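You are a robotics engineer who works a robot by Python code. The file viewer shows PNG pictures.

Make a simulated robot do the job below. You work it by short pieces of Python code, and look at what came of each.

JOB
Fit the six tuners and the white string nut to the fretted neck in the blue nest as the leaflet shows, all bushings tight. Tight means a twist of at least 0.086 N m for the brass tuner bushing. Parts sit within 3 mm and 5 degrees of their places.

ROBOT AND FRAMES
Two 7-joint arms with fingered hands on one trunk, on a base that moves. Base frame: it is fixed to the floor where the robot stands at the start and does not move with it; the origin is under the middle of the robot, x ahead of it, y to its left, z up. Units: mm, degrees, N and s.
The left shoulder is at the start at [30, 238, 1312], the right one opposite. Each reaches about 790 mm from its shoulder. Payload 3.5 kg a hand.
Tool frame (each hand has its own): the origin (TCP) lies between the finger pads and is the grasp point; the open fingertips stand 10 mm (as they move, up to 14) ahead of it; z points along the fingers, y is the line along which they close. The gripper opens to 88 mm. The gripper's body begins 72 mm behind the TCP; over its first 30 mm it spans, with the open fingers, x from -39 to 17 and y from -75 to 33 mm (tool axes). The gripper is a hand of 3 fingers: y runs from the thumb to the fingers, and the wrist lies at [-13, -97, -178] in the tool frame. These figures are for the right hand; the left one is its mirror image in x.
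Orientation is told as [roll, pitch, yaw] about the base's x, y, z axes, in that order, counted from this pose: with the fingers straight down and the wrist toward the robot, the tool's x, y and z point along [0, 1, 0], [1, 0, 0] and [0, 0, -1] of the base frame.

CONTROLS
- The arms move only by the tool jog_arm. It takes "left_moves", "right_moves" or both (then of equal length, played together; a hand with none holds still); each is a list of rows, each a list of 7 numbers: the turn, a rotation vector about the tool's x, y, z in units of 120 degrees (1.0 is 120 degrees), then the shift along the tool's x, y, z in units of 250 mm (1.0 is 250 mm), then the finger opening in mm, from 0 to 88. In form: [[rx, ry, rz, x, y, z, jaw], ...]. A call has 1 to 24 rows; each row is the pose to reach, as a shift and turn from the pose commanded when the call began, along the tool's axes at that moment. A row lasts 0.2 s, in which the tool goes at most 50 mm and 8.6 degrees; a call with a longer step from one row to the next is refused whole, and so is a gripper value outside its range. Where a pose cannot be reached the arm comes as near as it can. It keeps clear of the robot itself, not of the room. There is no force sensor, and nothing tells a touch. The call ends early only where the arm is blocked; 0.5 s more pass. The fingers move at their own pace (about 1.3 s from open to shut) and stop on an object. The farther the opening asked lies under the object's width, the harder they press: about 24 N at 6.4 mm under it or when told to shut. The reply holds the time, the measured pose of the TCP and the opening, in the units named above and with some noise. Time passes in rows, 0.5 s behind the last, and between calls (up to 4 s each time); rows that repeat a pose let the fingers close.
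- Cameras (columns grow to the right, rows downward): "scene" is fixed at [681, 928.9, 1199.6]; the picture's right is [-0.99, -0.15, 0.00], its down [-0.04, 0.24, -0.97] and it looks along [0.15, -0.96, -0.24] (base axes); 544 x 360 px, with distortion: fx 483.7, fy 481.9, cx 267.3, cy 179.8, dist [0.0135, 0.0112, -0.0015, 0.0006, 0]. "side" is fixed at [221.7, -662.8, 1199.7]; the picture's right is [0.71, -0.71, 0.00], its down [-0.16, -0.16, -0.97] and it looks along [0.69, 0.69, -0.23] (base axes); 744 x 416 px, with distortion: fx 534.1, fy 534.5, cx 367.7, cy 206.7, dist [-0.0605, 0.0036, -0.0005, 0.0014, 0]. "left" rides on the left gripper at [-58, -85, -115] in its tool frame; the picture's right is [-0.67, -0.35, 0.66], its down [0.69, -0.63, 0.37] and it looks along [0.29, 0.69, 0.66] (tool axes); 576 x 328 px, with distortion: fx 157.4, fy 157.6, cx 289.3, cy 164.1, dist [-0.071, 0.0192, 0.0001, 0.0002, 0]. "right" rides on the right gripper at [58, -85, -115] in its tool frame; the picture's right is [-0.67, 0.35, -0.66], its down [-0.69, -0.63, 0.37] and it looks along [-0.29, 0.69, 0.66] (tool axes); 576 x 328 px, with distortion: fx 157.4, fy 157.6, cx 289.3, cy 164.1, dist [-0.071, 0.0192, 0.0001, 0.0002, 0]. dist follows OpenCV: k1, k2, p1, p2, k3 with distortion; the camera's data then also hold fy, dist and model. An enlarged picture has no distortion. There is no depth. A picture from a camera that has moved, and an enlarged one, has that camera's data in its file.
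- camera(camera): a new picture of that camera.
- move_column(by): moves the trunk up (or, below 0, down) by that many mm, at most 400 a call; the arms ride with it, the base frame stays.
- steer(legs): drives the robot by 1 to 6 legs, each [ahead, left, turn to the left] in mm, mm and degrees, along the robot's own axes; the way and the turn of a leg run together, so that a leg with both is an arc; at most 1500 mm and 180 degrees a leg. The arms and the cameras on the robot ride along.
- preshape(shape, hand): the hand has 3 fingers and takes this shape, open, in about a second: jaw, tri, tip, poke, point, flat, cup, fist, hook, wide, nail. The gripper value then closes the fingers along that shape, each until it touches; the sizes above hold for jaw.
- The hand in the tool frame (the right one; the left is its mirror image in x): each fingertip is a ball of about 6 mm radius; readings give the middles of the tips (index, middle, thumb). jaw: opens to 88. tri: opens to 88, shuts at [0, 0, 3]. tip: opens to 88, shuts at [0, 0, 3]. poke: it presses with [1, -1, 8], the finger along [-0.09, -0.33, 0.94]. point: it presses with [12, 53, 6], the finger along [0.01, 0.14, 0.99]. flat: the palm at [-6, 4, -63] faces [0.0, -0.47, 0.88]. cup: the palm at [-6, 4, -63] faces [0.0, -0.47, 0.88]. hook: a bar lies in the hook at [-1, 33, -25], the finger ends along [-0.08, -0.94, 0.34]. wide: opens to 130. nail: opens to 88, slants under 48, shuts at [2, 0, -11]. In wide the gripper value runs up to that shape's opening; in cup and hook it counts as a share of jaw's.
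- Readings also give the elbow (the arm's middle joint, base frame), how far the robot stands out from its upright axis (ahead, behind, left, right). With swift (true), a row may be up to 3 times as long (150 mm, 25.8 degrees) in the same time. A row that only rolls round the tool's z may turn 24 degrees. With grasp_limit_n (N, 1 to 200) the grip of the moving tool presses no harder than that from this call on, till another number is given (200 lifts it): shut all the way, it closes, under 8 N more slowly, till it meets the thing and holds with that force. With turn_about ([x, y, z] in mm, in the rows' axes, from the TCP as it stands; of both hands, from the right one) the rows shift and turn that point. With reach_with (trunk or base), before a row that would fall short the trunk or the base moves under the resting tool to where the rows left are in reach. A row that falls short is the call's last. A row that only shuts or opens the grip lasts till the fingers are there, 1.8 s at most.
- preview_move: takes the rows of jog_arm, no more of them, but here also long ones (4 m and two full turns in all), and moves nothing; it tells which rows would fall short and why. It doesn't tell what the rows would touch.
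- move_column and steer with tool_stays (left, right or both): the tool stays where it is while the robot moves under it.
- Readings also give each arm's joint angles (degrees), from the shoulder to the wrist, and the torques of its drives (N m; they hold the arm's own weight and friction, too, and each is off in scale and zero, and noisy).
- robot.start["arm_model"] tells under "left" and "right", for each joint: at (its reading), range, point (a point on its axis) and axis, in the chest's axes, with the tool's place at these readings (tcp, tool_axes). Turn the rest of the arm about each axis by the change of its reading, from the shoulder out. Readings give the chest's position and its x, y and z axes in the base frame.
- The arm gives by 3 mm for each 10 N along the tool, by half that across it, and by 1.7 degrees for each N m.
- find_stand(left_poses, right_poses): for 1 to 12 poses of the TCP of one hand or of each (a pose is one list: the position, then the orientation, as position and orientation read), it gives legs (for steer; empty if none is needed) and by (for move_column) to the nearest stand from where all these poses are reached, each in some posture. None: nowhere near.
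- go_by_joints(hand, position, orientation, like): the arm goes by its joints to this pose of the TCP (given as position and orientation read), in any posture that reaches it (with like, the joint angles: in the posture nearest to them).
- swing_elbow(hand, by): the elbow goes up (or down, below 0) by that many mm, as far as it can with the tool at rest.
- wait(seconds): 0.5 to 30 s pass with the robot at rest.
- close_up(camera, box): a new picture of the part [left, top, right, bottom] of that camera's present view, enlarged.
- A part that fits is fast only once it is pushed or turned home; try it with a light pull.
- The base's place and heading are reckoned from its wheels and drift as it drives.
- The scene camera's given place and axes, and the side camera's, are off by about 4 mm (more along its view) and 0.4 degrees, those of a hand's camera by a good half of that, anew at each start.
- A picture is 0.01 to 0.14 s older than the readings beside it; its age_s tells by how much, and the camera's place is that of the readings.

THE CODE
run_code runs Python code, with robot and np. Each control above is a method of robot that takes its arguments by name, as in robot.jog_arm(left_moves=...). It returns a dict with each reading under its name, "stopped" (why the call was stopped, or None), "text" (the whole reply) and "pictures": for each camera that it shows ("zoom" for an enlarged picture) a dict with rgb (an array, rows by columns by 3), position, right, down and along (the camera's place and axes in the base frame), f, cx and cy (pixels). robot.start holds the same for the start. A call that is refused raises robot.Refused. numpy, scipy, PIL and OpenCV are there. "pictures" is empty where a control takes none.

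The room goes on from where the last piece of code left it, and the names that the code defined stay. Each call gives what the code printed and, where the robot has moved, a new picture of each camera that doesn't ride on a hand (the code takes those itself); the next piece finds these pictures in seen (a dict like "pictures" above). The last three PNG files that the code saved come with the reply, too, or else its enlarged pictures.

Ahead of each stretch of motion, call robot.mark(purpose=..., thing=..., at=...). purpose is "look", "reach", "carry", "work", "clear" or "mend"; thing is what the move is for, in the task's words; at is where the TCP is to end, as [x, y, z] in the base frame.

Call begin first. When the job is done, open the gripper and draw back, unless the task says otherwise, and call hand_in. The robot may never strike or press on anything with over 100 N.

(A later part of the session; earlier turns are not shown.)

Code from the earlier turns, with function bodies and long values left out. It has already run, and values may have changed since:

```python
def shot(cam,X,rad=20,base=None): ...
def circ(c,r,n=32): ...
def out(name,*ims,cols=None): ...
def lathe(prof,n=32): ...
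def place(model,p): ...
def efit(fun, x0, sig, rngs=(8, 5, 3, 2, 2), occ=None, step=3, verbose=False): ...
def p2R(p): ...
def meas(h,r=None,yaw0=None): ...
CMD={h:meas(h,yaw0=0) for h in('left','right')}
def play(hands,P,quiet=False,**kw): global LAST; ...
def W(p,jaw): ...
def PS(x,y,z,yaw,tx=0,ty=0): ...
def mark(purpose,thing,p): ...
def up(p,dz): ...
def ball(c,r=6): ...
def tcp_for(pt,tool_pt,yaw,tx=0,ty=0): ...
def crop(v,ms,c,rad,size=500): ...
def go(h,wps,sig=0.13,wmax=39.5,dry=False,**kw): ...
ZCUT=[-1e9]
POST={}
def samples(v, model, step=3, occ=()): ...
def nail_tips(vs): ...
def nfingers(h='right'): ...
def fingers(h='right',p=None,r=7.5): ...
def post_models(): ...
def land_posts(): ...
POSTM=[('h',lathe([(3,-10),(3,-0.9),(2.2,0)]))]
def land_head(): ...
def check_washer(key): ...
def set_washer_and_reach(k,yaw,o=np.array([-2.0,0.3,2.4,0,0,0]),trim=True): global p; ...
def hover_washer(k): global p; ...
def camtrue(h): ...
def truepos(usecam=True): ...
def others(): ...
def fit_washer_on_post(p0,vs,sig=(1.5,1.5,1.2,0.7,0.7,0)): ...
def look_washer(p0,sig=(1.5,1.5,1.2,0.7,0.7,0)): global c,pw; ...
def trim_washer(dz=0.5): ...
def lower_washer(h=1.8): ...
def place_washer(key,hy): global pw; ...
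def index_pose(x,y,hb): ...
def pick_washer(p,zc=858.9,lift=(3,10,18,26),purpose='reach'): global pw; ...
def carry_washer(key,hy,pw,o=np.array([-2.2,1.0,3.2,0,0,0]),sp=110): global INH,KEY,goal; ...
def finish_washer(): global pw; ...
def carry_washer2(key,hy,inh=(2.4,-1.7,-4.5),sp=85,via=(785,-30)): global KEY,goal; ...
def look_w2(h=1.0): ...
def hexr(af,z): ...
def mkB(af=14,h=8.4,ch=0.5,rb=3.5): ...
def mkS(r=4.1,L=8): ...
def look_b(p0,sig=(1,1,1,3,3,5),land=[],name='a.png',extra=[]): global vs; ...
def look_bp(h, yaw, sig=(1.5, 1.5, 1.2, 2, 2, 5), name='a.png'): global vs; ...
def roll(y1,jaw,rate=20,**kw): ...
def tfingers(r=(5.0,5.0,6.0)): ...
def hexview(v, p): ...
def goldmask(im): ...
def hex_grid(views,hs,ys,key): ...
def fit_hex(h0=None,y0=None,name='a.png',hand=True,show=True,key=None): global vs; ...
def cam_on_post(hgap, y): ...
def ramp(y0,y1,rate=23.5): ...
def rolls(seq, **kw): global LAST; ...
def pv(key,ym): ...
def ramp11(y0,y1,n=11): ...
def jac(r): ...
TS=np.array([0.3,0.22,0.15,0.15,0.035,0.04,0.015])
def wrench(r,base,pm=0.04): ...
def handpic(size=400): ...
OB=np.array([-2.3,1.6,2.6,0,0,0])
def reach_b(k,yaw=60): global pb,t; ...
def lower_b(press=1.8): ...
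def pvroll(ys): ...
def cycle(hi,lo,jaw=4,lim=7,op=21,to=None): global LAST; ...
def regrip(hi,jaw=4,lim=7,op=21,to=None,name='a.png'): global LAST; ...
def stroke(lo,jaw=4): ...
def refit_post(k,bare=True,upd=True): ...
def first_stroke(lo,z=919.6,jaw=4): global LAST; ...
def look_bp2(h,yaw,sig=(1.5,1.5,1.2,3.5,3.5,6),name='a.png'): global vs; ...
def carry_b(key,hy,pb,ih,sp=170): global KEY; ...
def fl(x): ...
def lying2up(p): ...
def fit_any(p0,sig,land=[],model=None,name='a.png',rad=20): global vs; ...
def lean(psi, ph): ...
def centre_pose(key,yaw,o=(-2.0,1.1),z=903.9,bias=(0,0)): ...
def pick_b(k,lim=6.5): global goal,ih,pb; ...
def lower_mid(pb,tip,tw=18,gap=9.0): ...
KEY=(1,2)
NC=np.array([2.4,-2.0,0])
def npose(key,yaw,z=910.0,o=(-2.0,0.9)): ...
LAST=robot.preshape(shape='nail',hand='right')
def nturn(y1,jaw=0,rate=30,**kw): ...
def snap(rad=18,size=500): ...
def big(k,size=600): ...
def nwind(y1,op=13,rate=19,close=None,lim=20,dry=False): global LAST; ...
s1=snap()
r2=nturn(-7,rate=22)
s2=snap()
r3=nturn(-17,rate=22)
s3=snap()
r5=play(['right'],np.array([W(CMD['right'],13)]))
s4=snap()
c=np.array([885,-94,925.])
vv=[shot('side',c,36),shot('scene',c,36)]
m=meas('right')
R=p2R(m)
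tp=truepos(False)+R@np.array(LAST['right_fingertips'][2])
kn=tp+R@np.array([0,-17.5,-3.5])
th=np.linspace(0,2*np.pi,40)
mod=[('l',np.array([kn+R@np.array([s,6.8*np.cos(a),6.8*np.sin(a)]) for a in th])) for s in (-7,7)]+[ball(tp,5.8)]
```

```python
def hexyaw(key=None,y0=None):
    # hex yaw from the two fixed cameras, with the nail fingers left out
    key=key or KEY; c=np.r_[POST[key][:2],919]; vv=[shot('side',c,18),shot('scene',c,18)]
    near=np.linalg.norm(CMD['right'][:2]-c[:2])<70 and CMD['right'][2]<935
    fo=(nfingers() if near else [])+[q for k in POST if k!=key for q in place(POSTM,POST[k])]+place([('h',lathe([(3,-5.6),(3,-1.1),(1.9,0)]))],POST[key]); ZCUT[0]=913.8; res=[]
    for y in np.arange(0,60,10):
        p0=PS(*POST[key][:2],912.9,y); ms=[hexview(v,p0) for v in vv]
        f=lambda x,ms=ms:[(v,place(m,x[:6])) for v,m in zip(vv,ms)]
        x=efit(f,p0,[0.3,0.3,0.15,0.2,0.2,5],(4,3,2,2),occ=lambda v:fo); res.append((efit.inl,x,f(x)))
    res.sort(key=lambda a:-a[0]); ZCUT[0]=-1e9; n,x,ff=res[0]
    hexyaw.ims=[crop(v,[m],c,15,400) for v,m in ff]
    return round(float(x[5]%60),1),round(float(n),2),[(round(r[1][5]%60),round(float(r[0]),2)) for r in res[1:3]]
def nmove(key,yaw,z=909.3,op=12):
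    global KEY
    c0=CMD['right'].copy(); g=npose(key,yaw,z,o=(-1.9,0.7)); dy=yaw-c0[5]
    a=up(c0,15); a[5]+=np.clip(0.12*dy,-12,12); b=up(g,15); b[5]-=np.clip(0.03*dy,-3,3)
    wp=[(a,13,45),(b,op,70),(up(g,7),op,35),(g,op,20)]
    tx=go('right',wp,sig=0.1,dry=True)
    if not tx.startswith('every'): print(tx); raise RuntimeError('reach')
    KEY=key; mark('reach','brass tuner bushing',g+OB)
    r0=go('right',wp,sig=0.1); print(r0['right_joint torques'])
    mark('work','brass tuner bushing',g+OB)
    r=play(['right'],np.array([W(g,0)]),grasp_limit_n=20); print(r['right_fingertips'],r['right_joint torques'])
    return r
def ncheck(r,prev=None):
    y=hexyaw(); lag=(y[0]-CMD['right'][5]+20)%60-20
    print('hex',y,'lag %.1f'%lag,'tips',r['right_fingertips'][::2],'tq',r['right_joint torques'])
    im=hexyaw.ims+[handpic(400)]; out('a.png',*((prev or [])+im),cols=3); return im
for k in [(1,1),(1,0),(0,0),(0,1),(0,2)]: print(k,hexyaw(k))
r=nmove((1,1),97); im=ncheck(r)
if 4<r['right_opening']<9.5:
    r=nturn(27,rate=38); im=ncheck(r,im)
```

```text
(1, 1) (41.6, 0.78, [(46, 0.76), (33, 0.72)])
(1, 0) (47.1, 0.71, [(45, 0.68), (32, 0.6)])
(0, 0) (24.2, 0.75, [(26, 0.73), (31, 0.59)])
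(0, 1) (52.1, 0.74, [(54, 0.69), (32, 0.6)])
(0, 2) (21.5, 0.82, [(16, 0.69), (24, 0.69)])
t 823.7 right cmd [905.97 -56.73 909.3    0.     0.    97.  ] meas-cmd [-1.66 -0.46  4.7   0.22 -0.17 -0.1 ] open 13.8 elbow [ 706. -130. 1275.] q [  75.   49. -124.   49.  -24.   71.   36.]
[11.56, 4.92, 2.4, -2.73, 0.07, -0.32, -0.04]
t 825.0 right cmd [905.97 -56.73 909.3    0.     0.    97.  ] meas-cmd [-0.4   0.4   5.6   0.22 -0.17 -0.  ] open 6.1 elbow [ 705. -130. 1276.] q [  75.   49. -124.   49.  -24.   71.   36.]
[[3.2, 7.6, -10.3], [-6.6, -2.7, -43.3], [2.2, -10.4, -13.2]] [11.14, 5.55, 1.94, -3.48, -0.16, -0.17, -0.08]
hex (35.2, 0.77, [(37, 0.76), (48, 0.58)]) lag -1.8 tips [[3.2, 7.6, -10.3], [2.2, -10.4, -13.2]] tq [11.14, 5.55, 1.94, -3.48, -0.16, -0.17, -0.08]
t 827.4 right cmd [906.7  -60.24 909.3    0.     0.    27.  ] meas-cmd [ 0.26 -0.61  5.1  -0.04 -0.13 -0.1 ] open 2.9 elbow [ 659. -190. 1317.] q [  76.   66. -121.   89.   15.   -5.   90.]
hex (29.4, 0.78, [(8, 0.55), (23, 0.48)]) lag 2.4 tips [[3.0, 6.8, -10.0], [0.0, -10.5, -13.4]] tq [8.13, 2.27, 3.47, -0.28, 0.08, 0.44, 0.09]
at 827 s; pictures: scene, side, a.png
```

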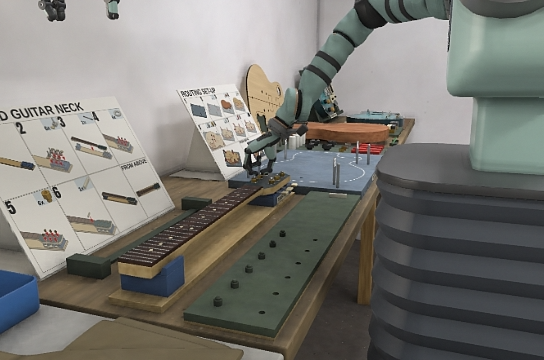

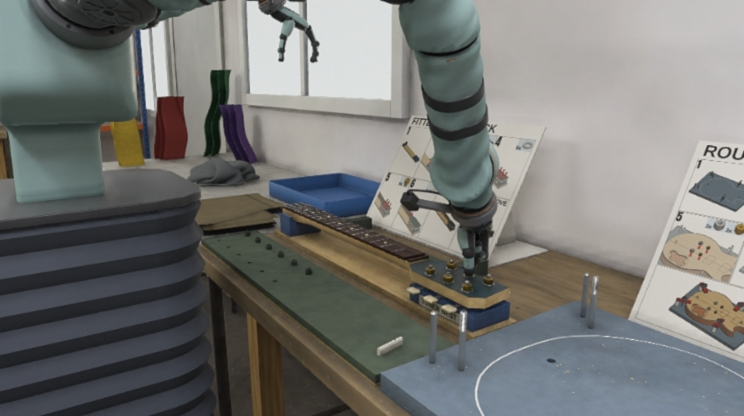

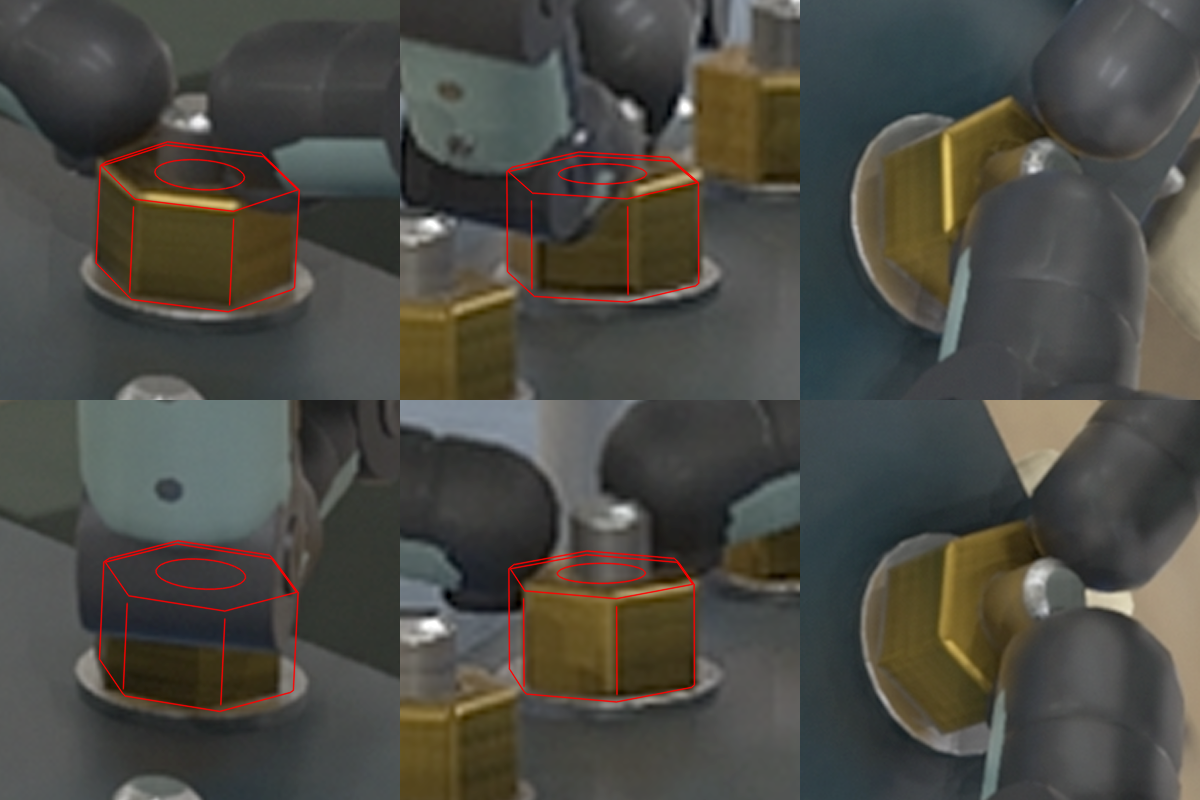

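```python
g=CMD['right'].copy(); g[2]=908.6
r=play(['right'],np.array([W(CMD['right'],15),W(g,15)])); im=ncheck(r); out('b.png',*snap())
```

```text
t 828.7 right cmd [906.7  -60.24 908.6    0.     0.    27.  ] meas-cmd [ 0.11  0.17  4.8  -0.09 -0.05 -0.1 ] open 17.5 elbow [ 659. -192. 1316.] q [  76.   66. -121.   89.   15.   -5.   90.]
hex (30.0, 0.53, [(9, 0.51), (21, 0.5)]) lag 3.0 tips [[2.3, 12.1, -10.0], [-1.3, -16.4, -13.4]] tq [9.09, 5.03, 2.33, -1.44, 0.01, -0.02, -0.03]
at 829 s; pictures: scene, side, a.png, b.png
```

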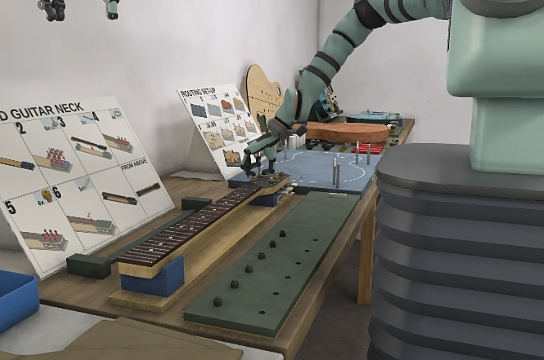

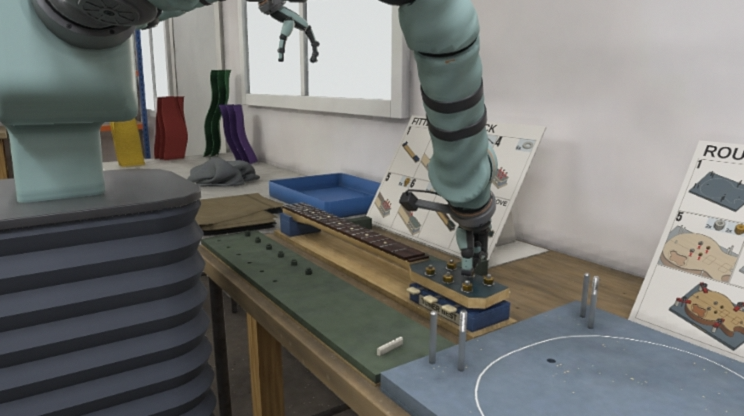

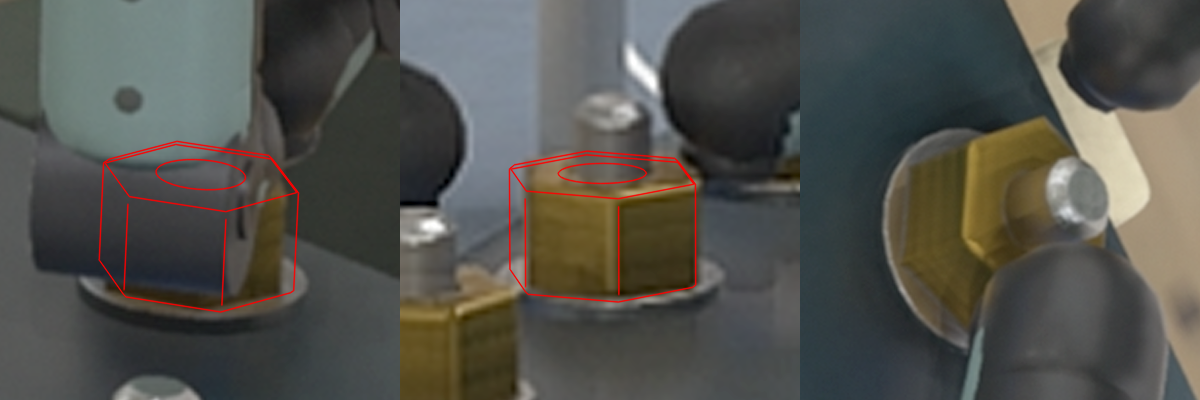

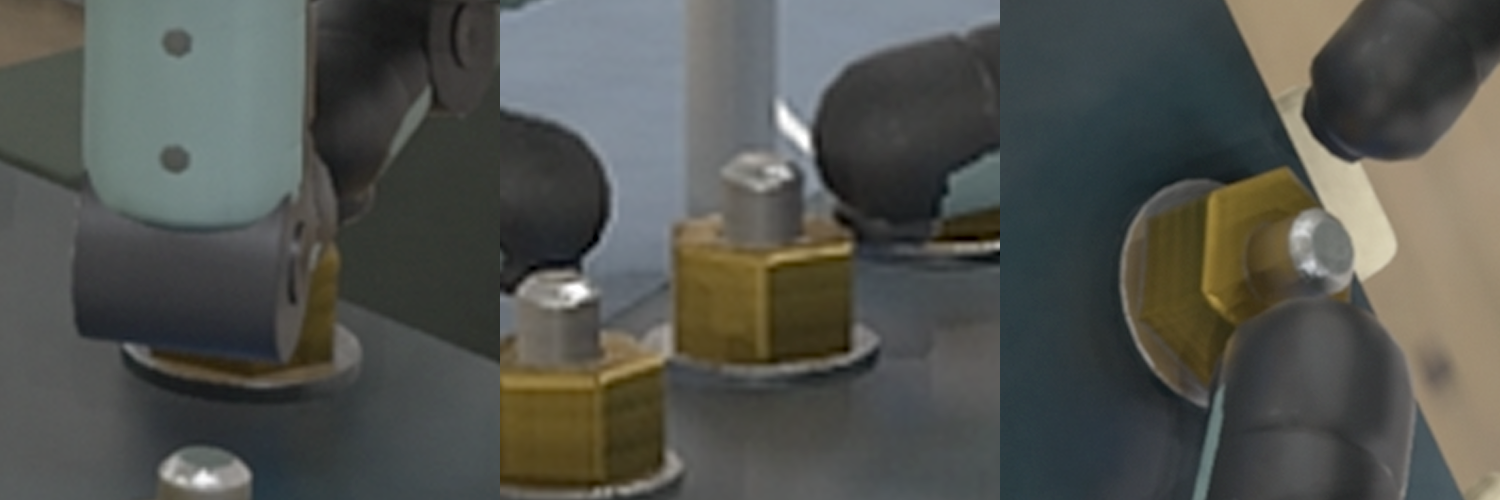

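```python
c0=CMD['right'].copy(); piv=c0[:3]+p2R(c0)@NC; piv[:2]+=-2.2*np.array([np.cos(np.radians(22)),np.sin(np.radians(22))])
g=tcp_for(piv,NC,23); g[2]=908.8
r=go('right',[(up(c0*0.5+g*0.5,5),18,25),(up(g,5),18,15),(g,17,15)],sig=0.08); print(r['right_fingertips'],r['right_joint torques']); out('b.png',*snap())
```

```text
t 830.0 right cmd [904.57 -61.26 908.8    0.     0.    23.  ] meas-cmd [-1.41  0.59  2.8   0.02 -0.32 -0.1 ] open 17.6 elbow [ 652. -195. 1315.] q [  75.   67. -118.   91.   17.  -10.   92.]
[[1.3, 15.2, -10.0], [-6.6, -2.9, -40.0], [1.8, -16.0, -10.4]] [10.76, 6.58, 4.63, -1.94, -0.19, -0.25, -0.02]
at 830 s; pictures: scene, side, b.png
```

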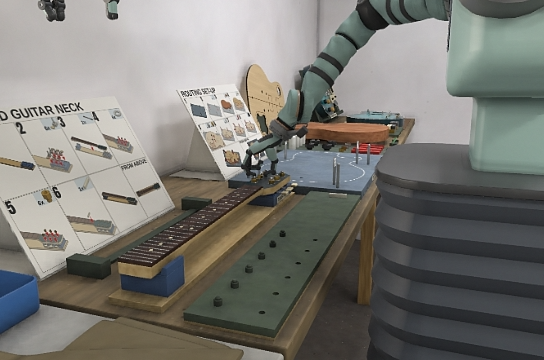

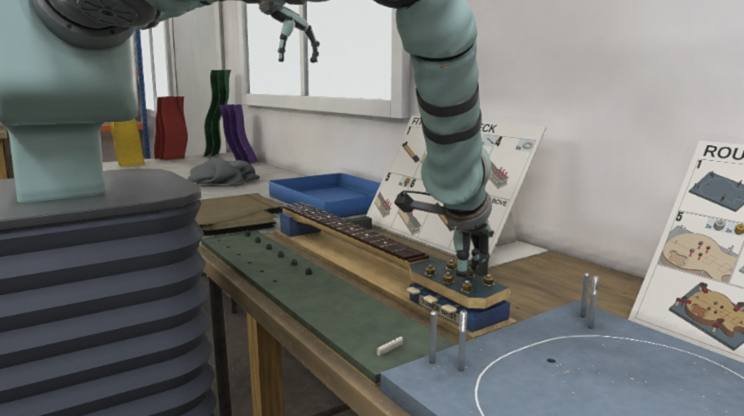

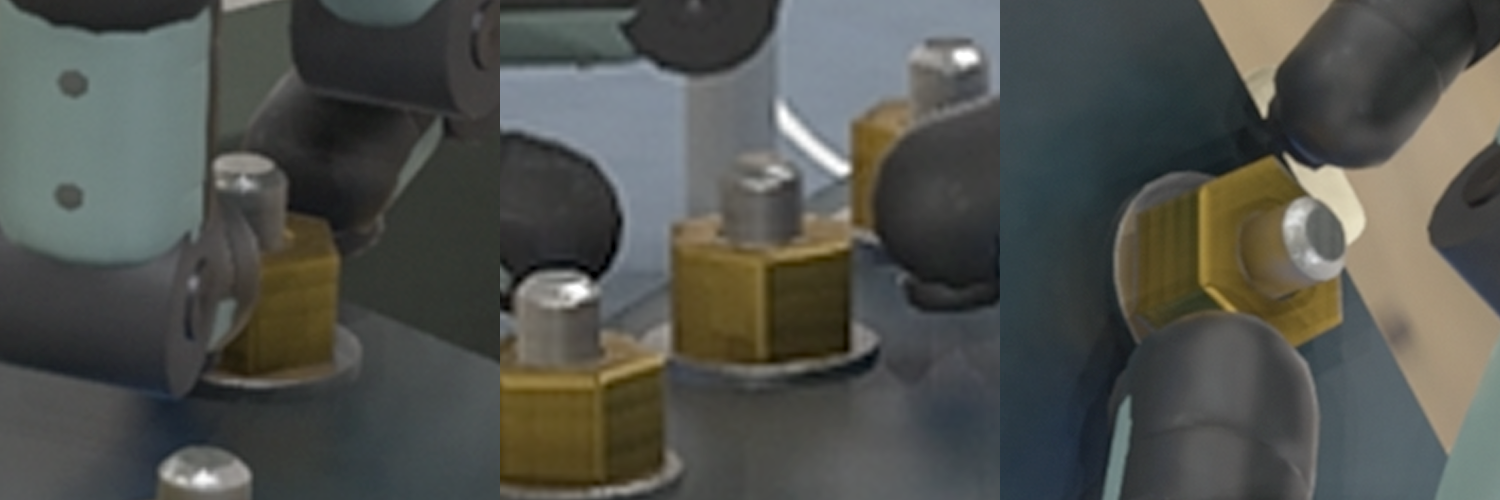

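```python
r=play(['right'],np.array([W(CMD['right'],0)]),grasp_limit_n=20); print(r['right_fingertips'],r['right_joint torques']); s0=snap(size=400)
r=nturn(-22,rate=34); im=ncheck(r,s0)
```

```text
t 831.3 right cmd [904.57 -61.26 908.8    0.     0.    23.  ] meas-cmd [-1.1   0.55  3.1   0.02 -0.32 -0.1 ] open 8.2 elbow [ 652. -195. 1315.] q [  75.   67. -118.   91.   17.  -10.   92.]
[[2.7, 8.6, -10.2], [-6.9, -3.4, -44.5], [1.6, -12.1, -12.5]] [10.93, 6.36, 3.71, -1.33, -0.05, 0.06, -0.06]
t 833.2 right cmd [902.75 -62.81 908.8    0.     0.   -22.  ] meas-cmd [ 0.5   0.62  3.6   0.    0.   -0.3 ] open 6.6 elbow [ 659. -188. 1289.] q [  69.   63. -107.   99.   44.  -58.  127.]
hex (50.5, 0.49, [(41, 0.48), (28, 0.35)]) lag 12.5 tips [[2.7, 8.6, -10.2], [0.9, -11.3, -12.2]] tq [8.47, 6.5, 3.31, -1.11, 0.28, -0.43, -0.09]
at 833 s; pictures: scene, side, a.png
```

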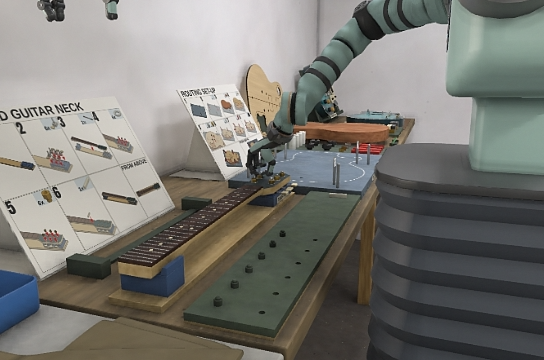

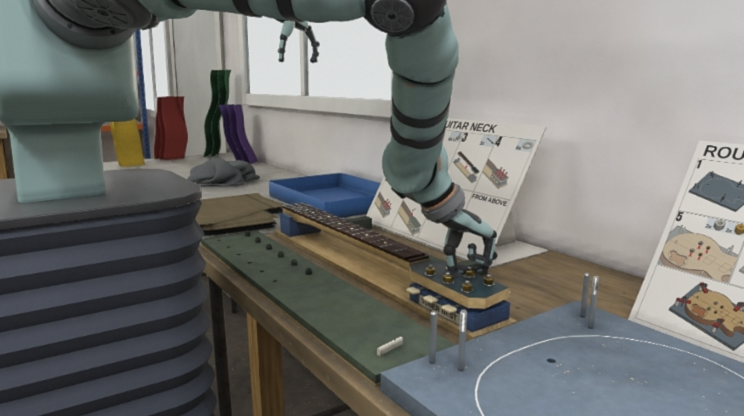

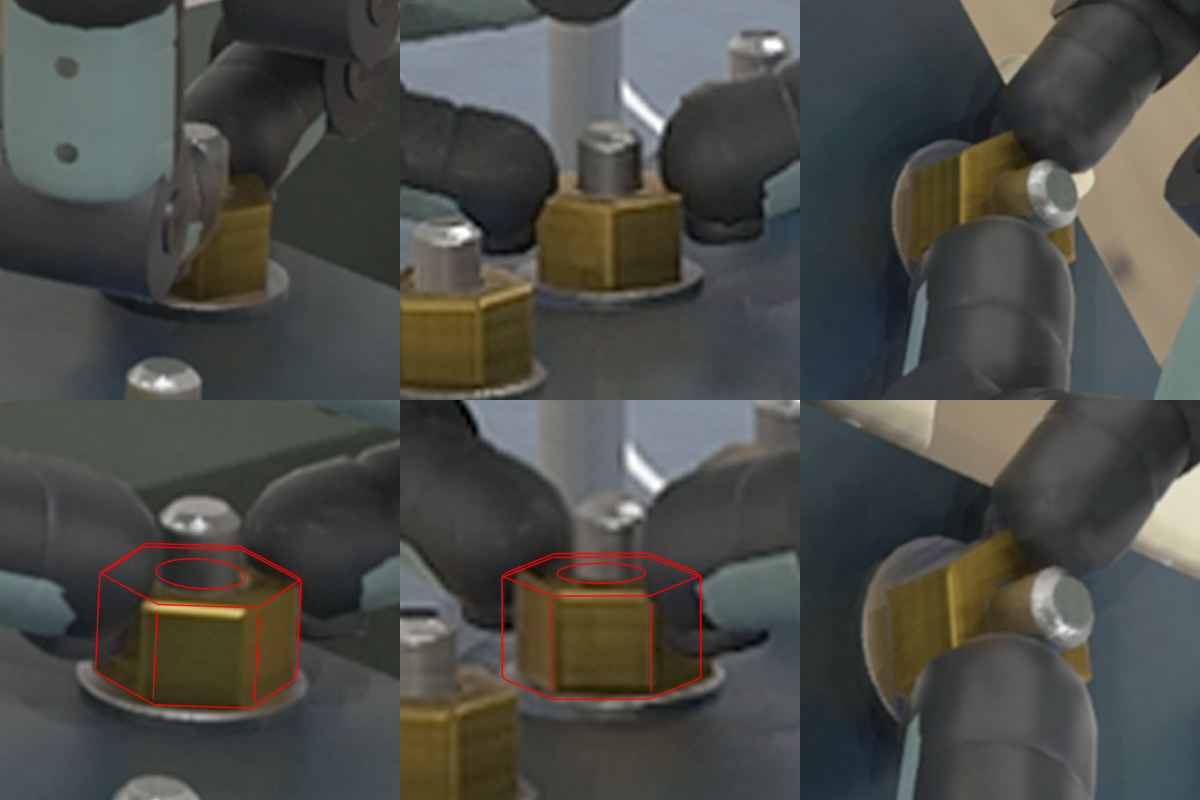

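```python
s0=snap(); r=nturn(-60,rate=30); print(r['right_fingertips'],r['right_joint torques']); s1=snap(); out('a.png',*s0,*s1,cols=3)
```

```text
t 834.9 right cmd [900.71 -62.77 908.8    0.     0.   -60.  ] meas-cmd [-0.62  1.09  2.   -0.19  0.12  0.1 ] open 6.2 elbow [ 694. -151. 1272.] q [  71.   54. -104.   93.   73.  -86.  158.]
[[2.7, 8.6, -10.2], [-7.6, -3.6, -48.4], [0.9, -11.3, -12.2]] [9.68, 5.11, 3.22, -0.39, 0.82, -0.3, -0.08]
at 835 s; pictures: scene, side, a.png
```

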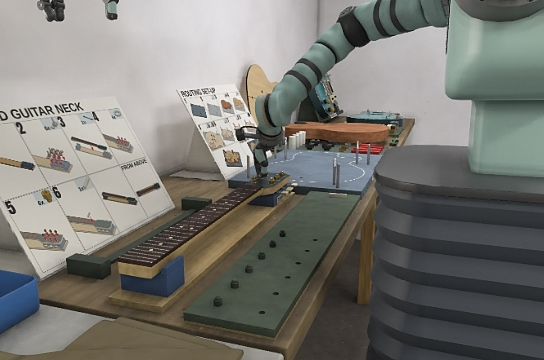

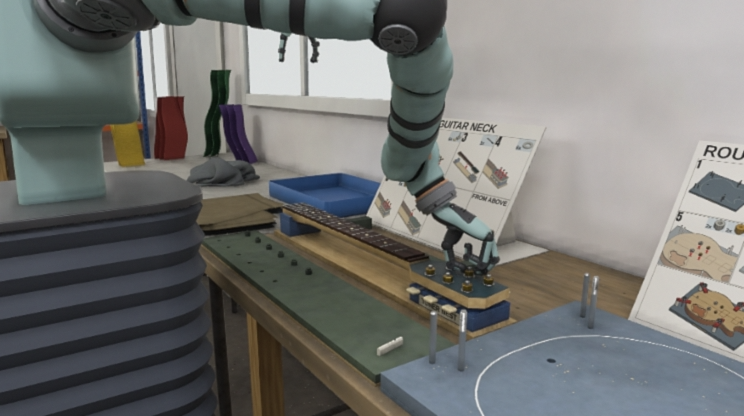

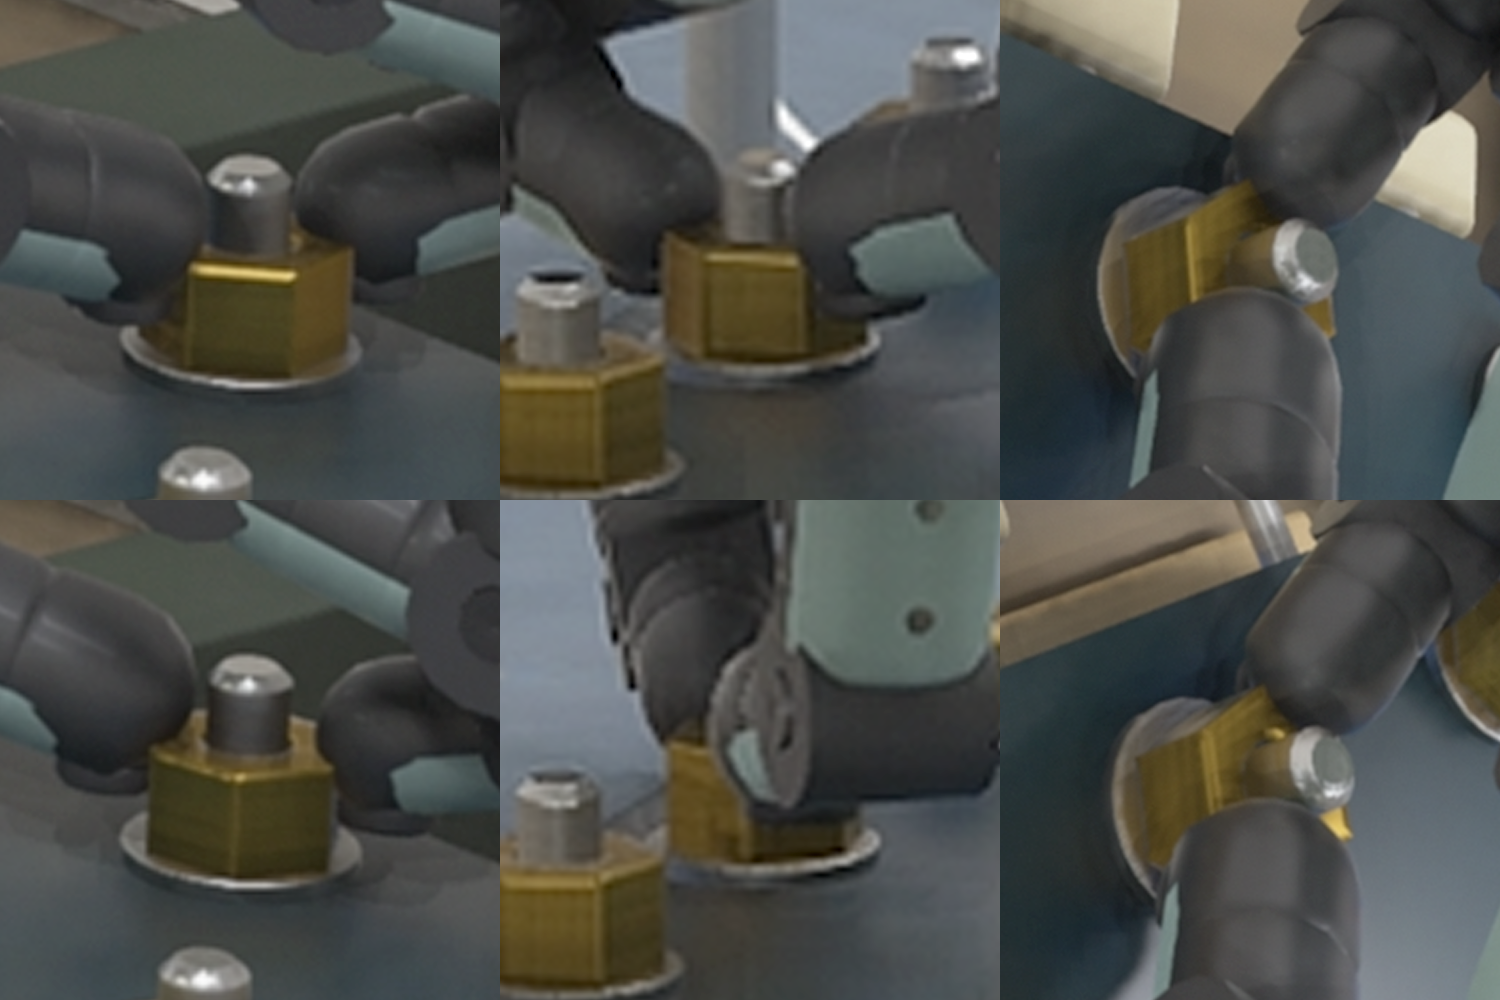

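```python
print(pvroll([-82]))
ra=nturn(-78,rate=24); print(ra['right_fingertips'],ra['right_joint torques']); s2=snap()
r5=play(['right'],np.array([W(CMD['right'],13)])); print(r5['right_fingertips'],r5['right_joint torques'])
print(wrench(ra,[r5])); s3=snap(); out('a.png',*s2,*s3,cols=3); out('b.png',big(KEY),big((1,2)),big((1,0)))
```

```text
every row is in reach
t 836.0 right cmd [899.86 -62.29 908.8    0.     0.   -78.  ] meas-cmd [-0.28  0.61  4.1  -0.1  -0.02  0.2 ] open 6.2 elbow [ 705. -130. 1269.] q [  72.   50. -103.   86.   87.  -95.  171.]
[[2.7, 8.6, -10.2], [-7.2, -2.9, -49.0], [0.9, -11.3, -12.2]] [10.22, 4.46, 4.1, -0.61, 0.75, -0.15, -0.06]
t 837.3 right cmd [899.86 -62.29 908.8    0.     0.   -78.  ] meas-cmd [-1.52  0.17  1.8  -0.04  0.2   0.  ] open 14.3 elbow [ 702. -130. 1270.] q [  72.   50. -103.   86.   87.  -95.  171.]
[[2.5, 13.8, -10.3], [-7.0, -2.3, -45.4], [1.6, -13.5, -12.1]] [12.97, 6.36, 4.86, -1.69, -0.35, -0.48, -0.05]
(array([-4.3 ,  1.77, -1.84, -0.04,  0.01, -0.21]), array([0.33, 0.24, 0.5 , 0.04, 0.04, 0.03]), array([-1.05, -3.39,  0.75, -1.97,  0.38, -1.49,  0.12]))
at 837 s; pictures: scene, side, a.png, b.png
```

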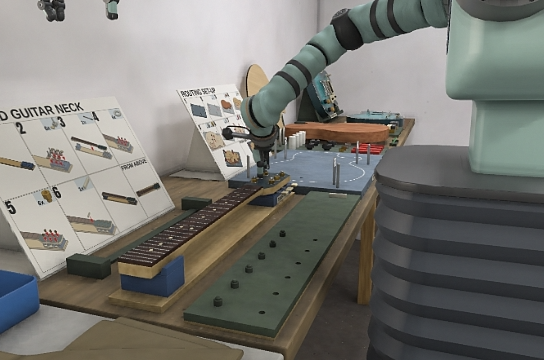

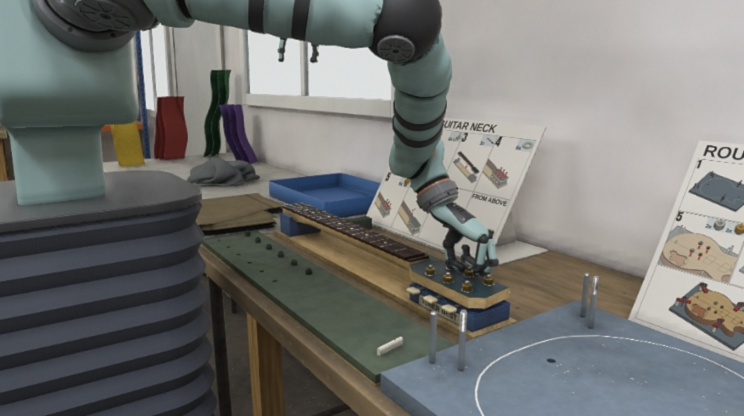

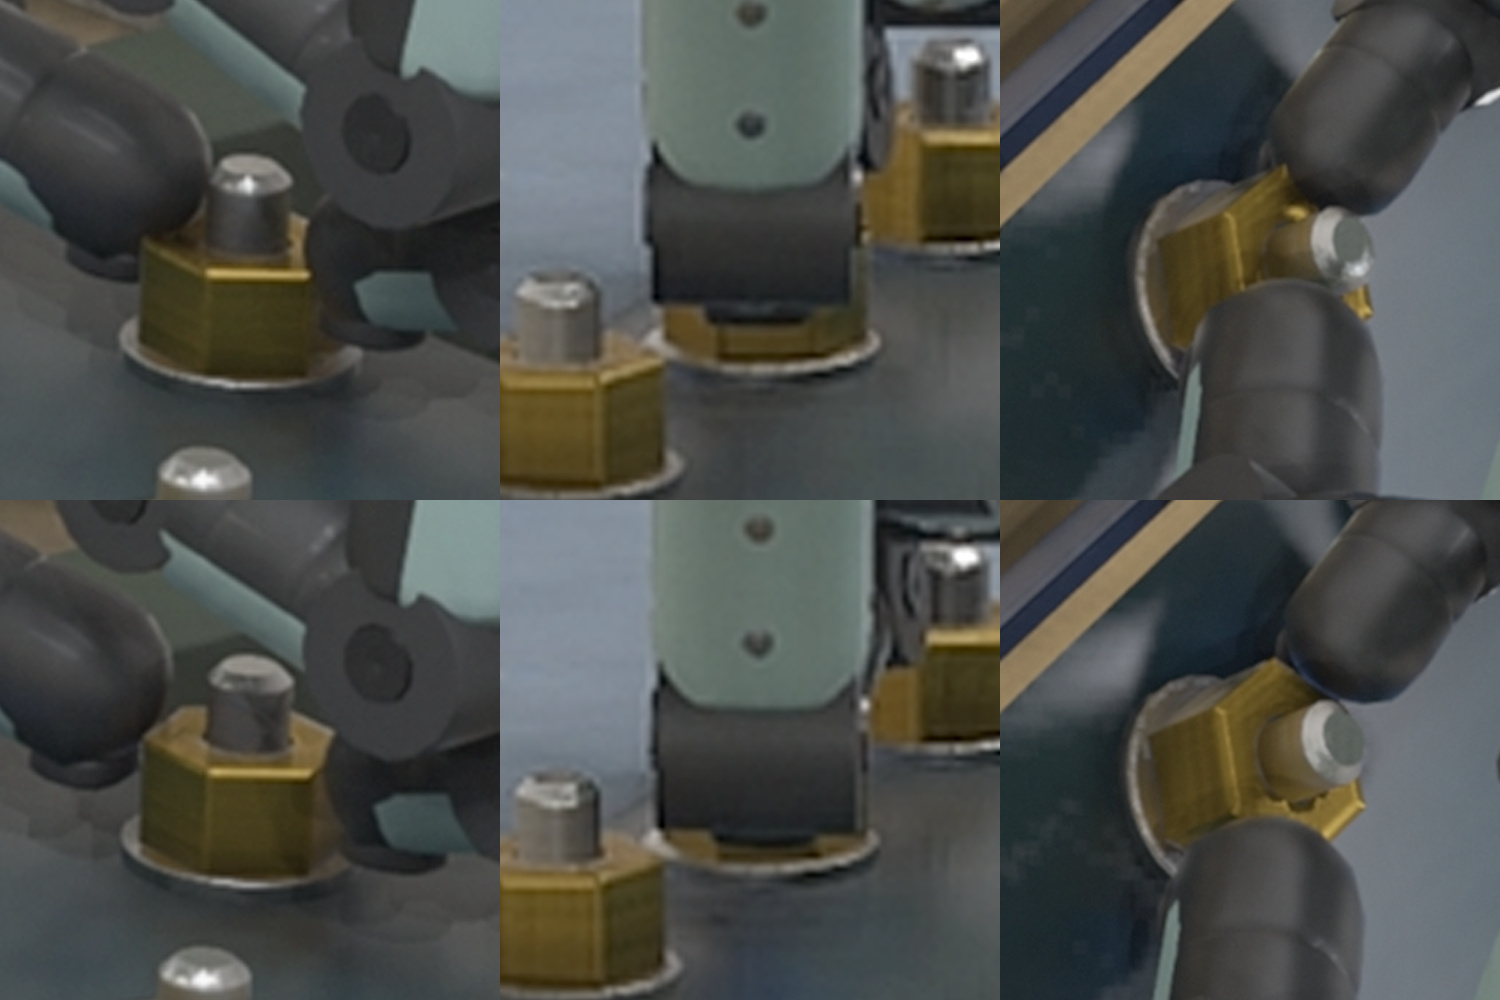

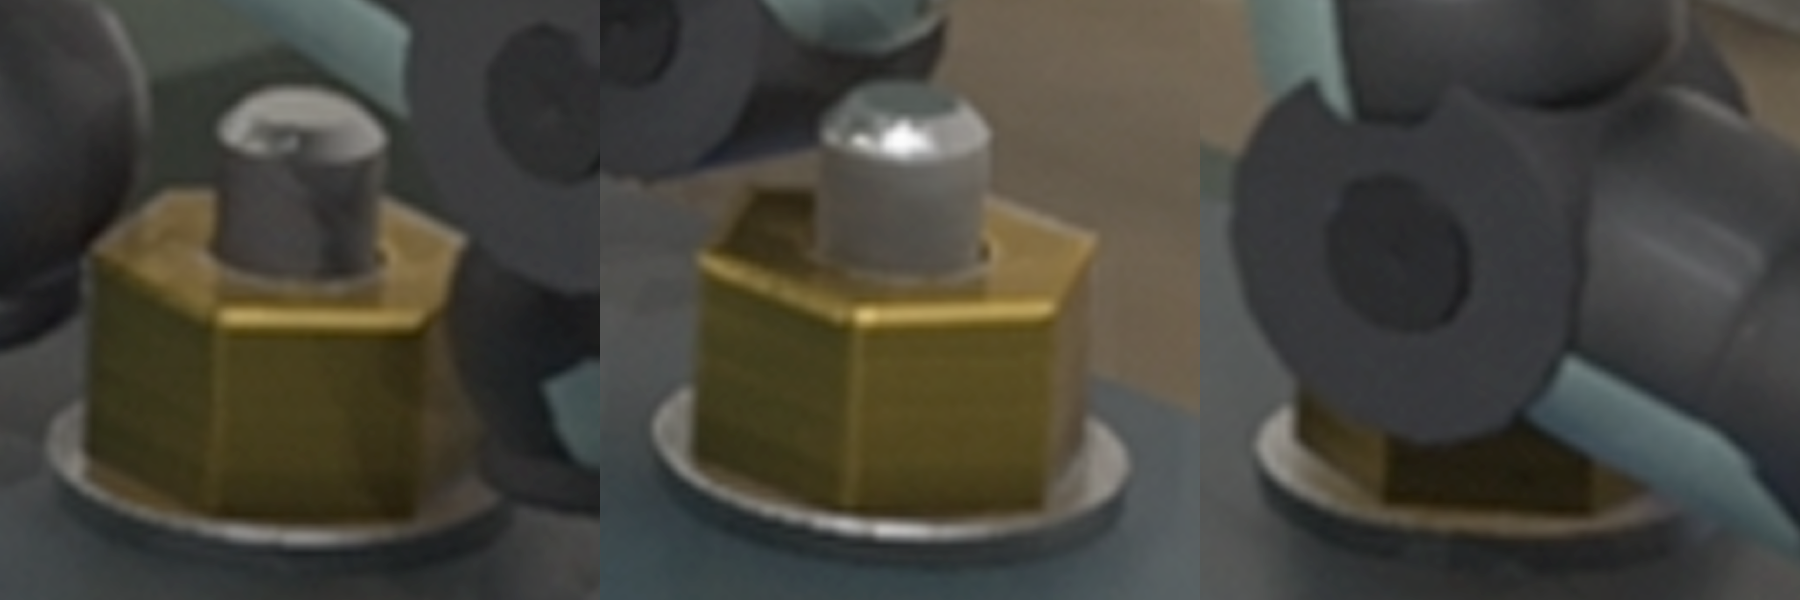

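```python
rb=nwind(57,op=14,close=None); sA=snap(); print(rb['right_fingertips'])
out('a.png',*sA)
```

```text
t 839.6 [904.89 -59.46 908.8    0.     0.    57.  ] off [-2.42 -0.33  1.2   0.14 -0.33 -0.1 ] open 15.6 [[2.2, 13.8, -10.6], [-6.9, -2.9, -39.8], [1.7, -14.1, -11.9]] [12.81, 6.31, 4.03, -2.81, 0.13, -0.06, 0.0]
[[2.2, 13.8, -10.6], [-6.9, -2.9, -39.8], [1.7, -14.1, -11.9]]
at 840 s; pictures: scene, side, a.png
```

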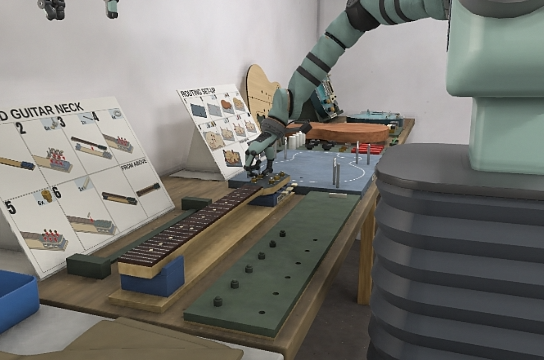

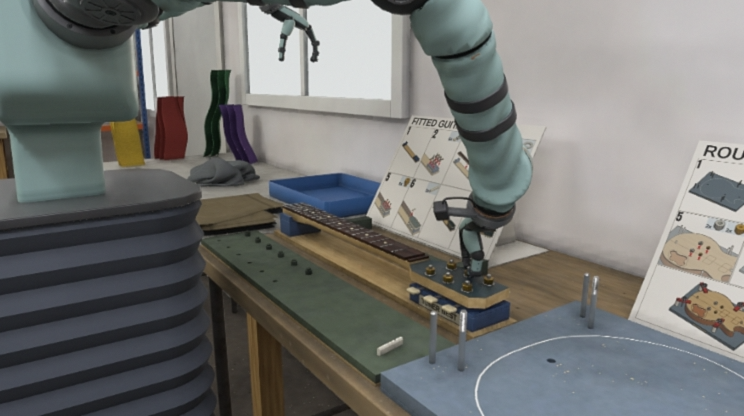

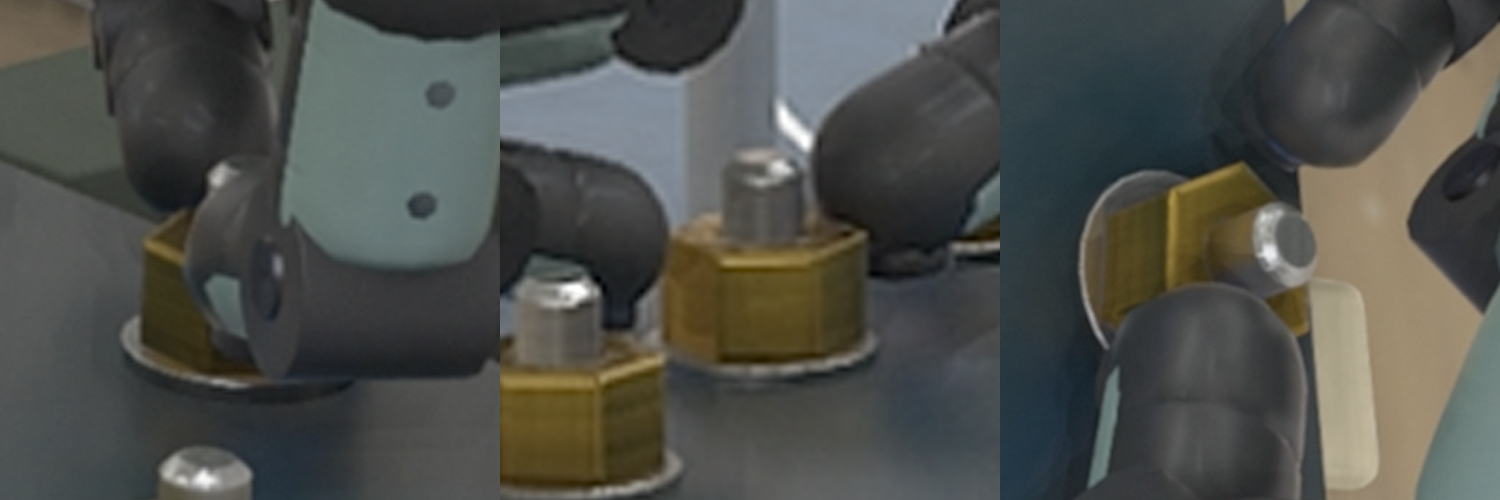

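```python
r=play(['right'],np.array([W(CMD['right'],0)]),grasp_limit_n=20); print(r['right_fingertips'],r['right_joint torques']); s0=snap()
ra=nturn(17,rate=30); print(ra['right_fingertips'],ra['right_joint torques']); s1=snap(); out('a.png',*s0,*s1,cols=3)
```

```text
t 840.9 right cmd [904.89 -59.46 908.8    0.     0.    57.  ] meas-cmd [-2.77 -0.09  2.5   0.14 -0.33 -0.1 ] open 7.2 elbow [ 674. -175. 1313.] q [  78.   61. -125.   76.    2.   28.   66.]
[[2.5, 8.4, -9.7], [-8.2, -3.6, -44.7], [2.5, -12.9, -12.1]] [11.6, 6.38, 3.39, -3.3, 0.03, 0.03, -0.03]
t 842.7 right cmd [904.41 -61.54 908.8    0.     0.    17.  ] meas-cmd [-1.17  3.63  2.6   0.04  0.22  0.1 ] open 6.2 elbow [ 652. -199. 1310.] q [  73.   67. -115.   93.   26.  -17.   91.]
[[2.5, 8.4, -9.7], [-6.6, -1.7, -49.3], [-4.1, -13.5, -12.0]] [9.18, 10.41, 2.68, -4.42, -0.14, -1.26, -0.06]
at 843 s; pictures: scene, side, a.png
```

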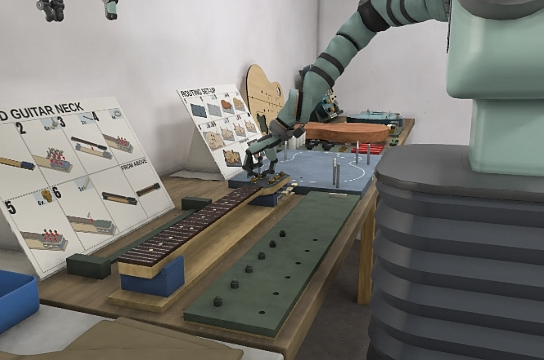

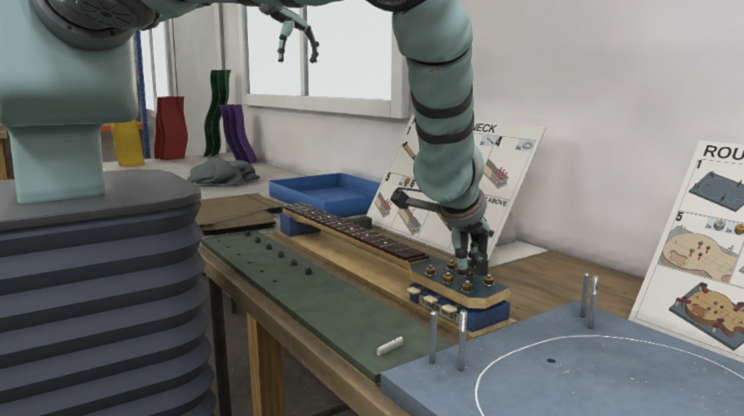

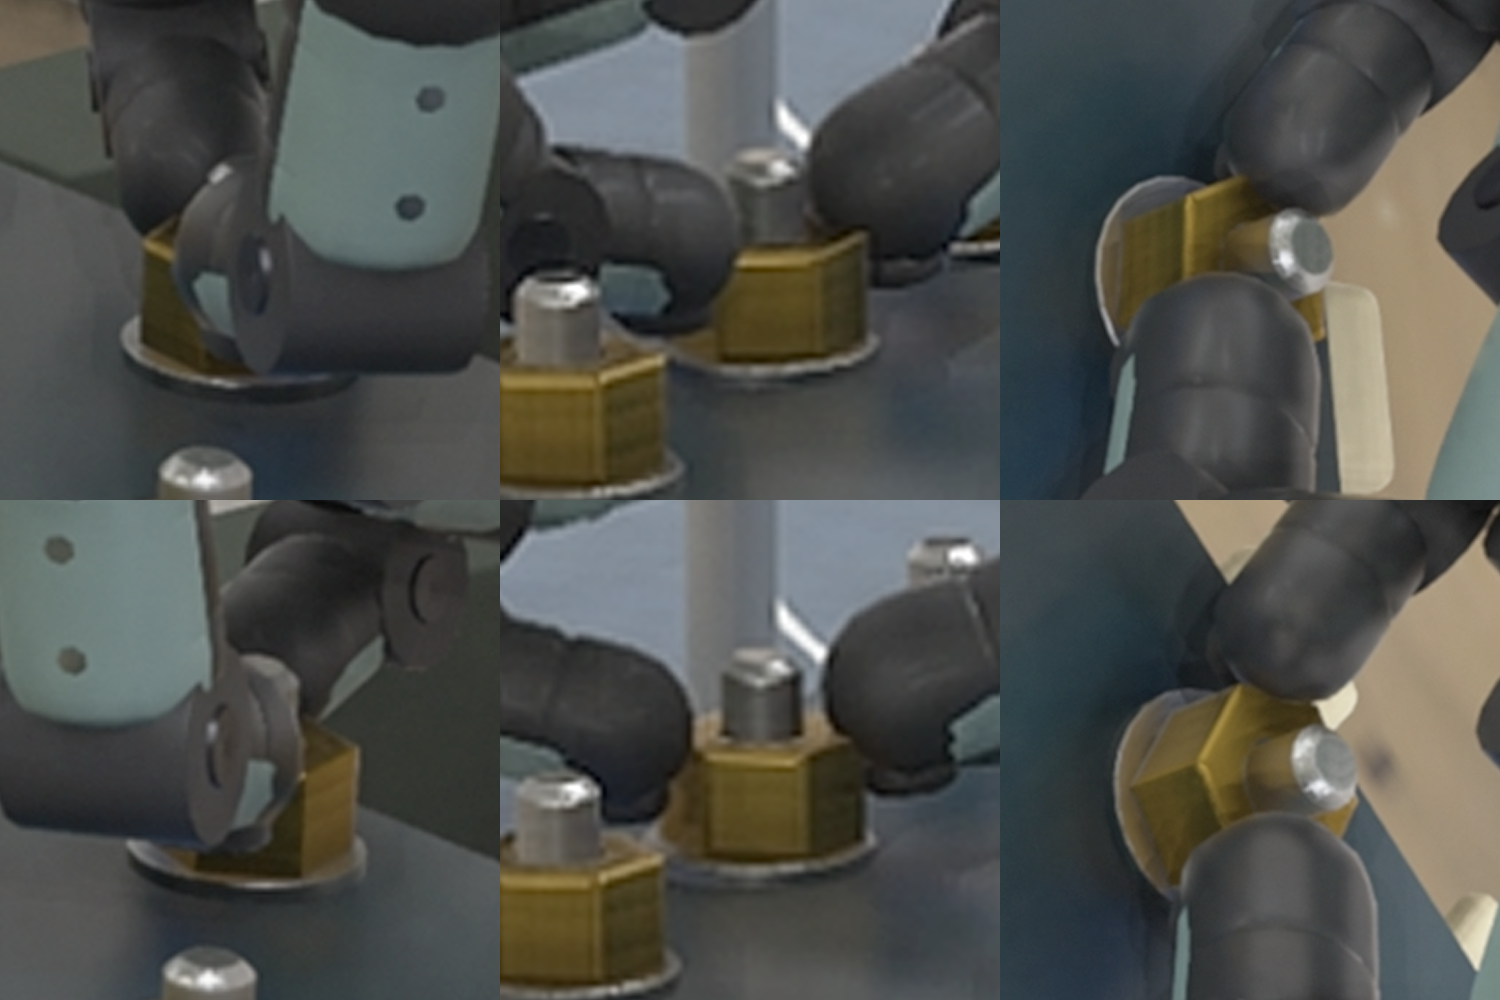

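```python
r5=play(['right'],np.array([W(CMD['right'],16)])); print(r5['right_fingertips'],r5['right_joint torques'])
print(wrench(ra,[r5])); out('a.png',*snap())
for k in [(1,0),(0,0),(0,1),(0,2)]: print(k,hexyaw(k)); 
out('b.png',*[big(k,500) for k in [(1,0),(0,0),(0,1),(0,2)]],cols=4)
```

```text
t 844.0 right cmd [904.41 -61.54 908.8    0.     0.    17.  ] meas-cmd [-1.75 -1.27  2.9   0.1   0.03 -0.2 ] open 18.0 elbow [ 651. -199. 1312.] q [  73.   68. -115.   93.   26.  -17.   91.]
[[2.1, 13.1, -10.1], [-7.5, -2.6, -45.9], [-2.0, -16.5, -12.2]] [11.13, 5.84, 4.65, -2.29, -0.14, -0.08, -0.06]
(array([-2.69, -7.13,  2.25,  0.  , -0.03, -0.27]), array([0.59, 0.26, 0.75, 0.04, 0.04, 0.03]), array([-2.69,  1.18,  0.8 ,  1.43, -3.11, -0.41,  1.23]))
(1, 0) (46.9, 0.68, [(46, 0.67), (57, 0.6)])
(0, 0) (24.3, 0.82, [(26, 0.68), (31, 0.61)])
(0, 1) (52.2, 0.6, [(56, 0.58), (40, 0.57)])
(0, 2) (15.1, 0.62, [(24, 0.61), (19, 0.6)])
at 844 s; pictures: scene, side, a.png, b.png
```

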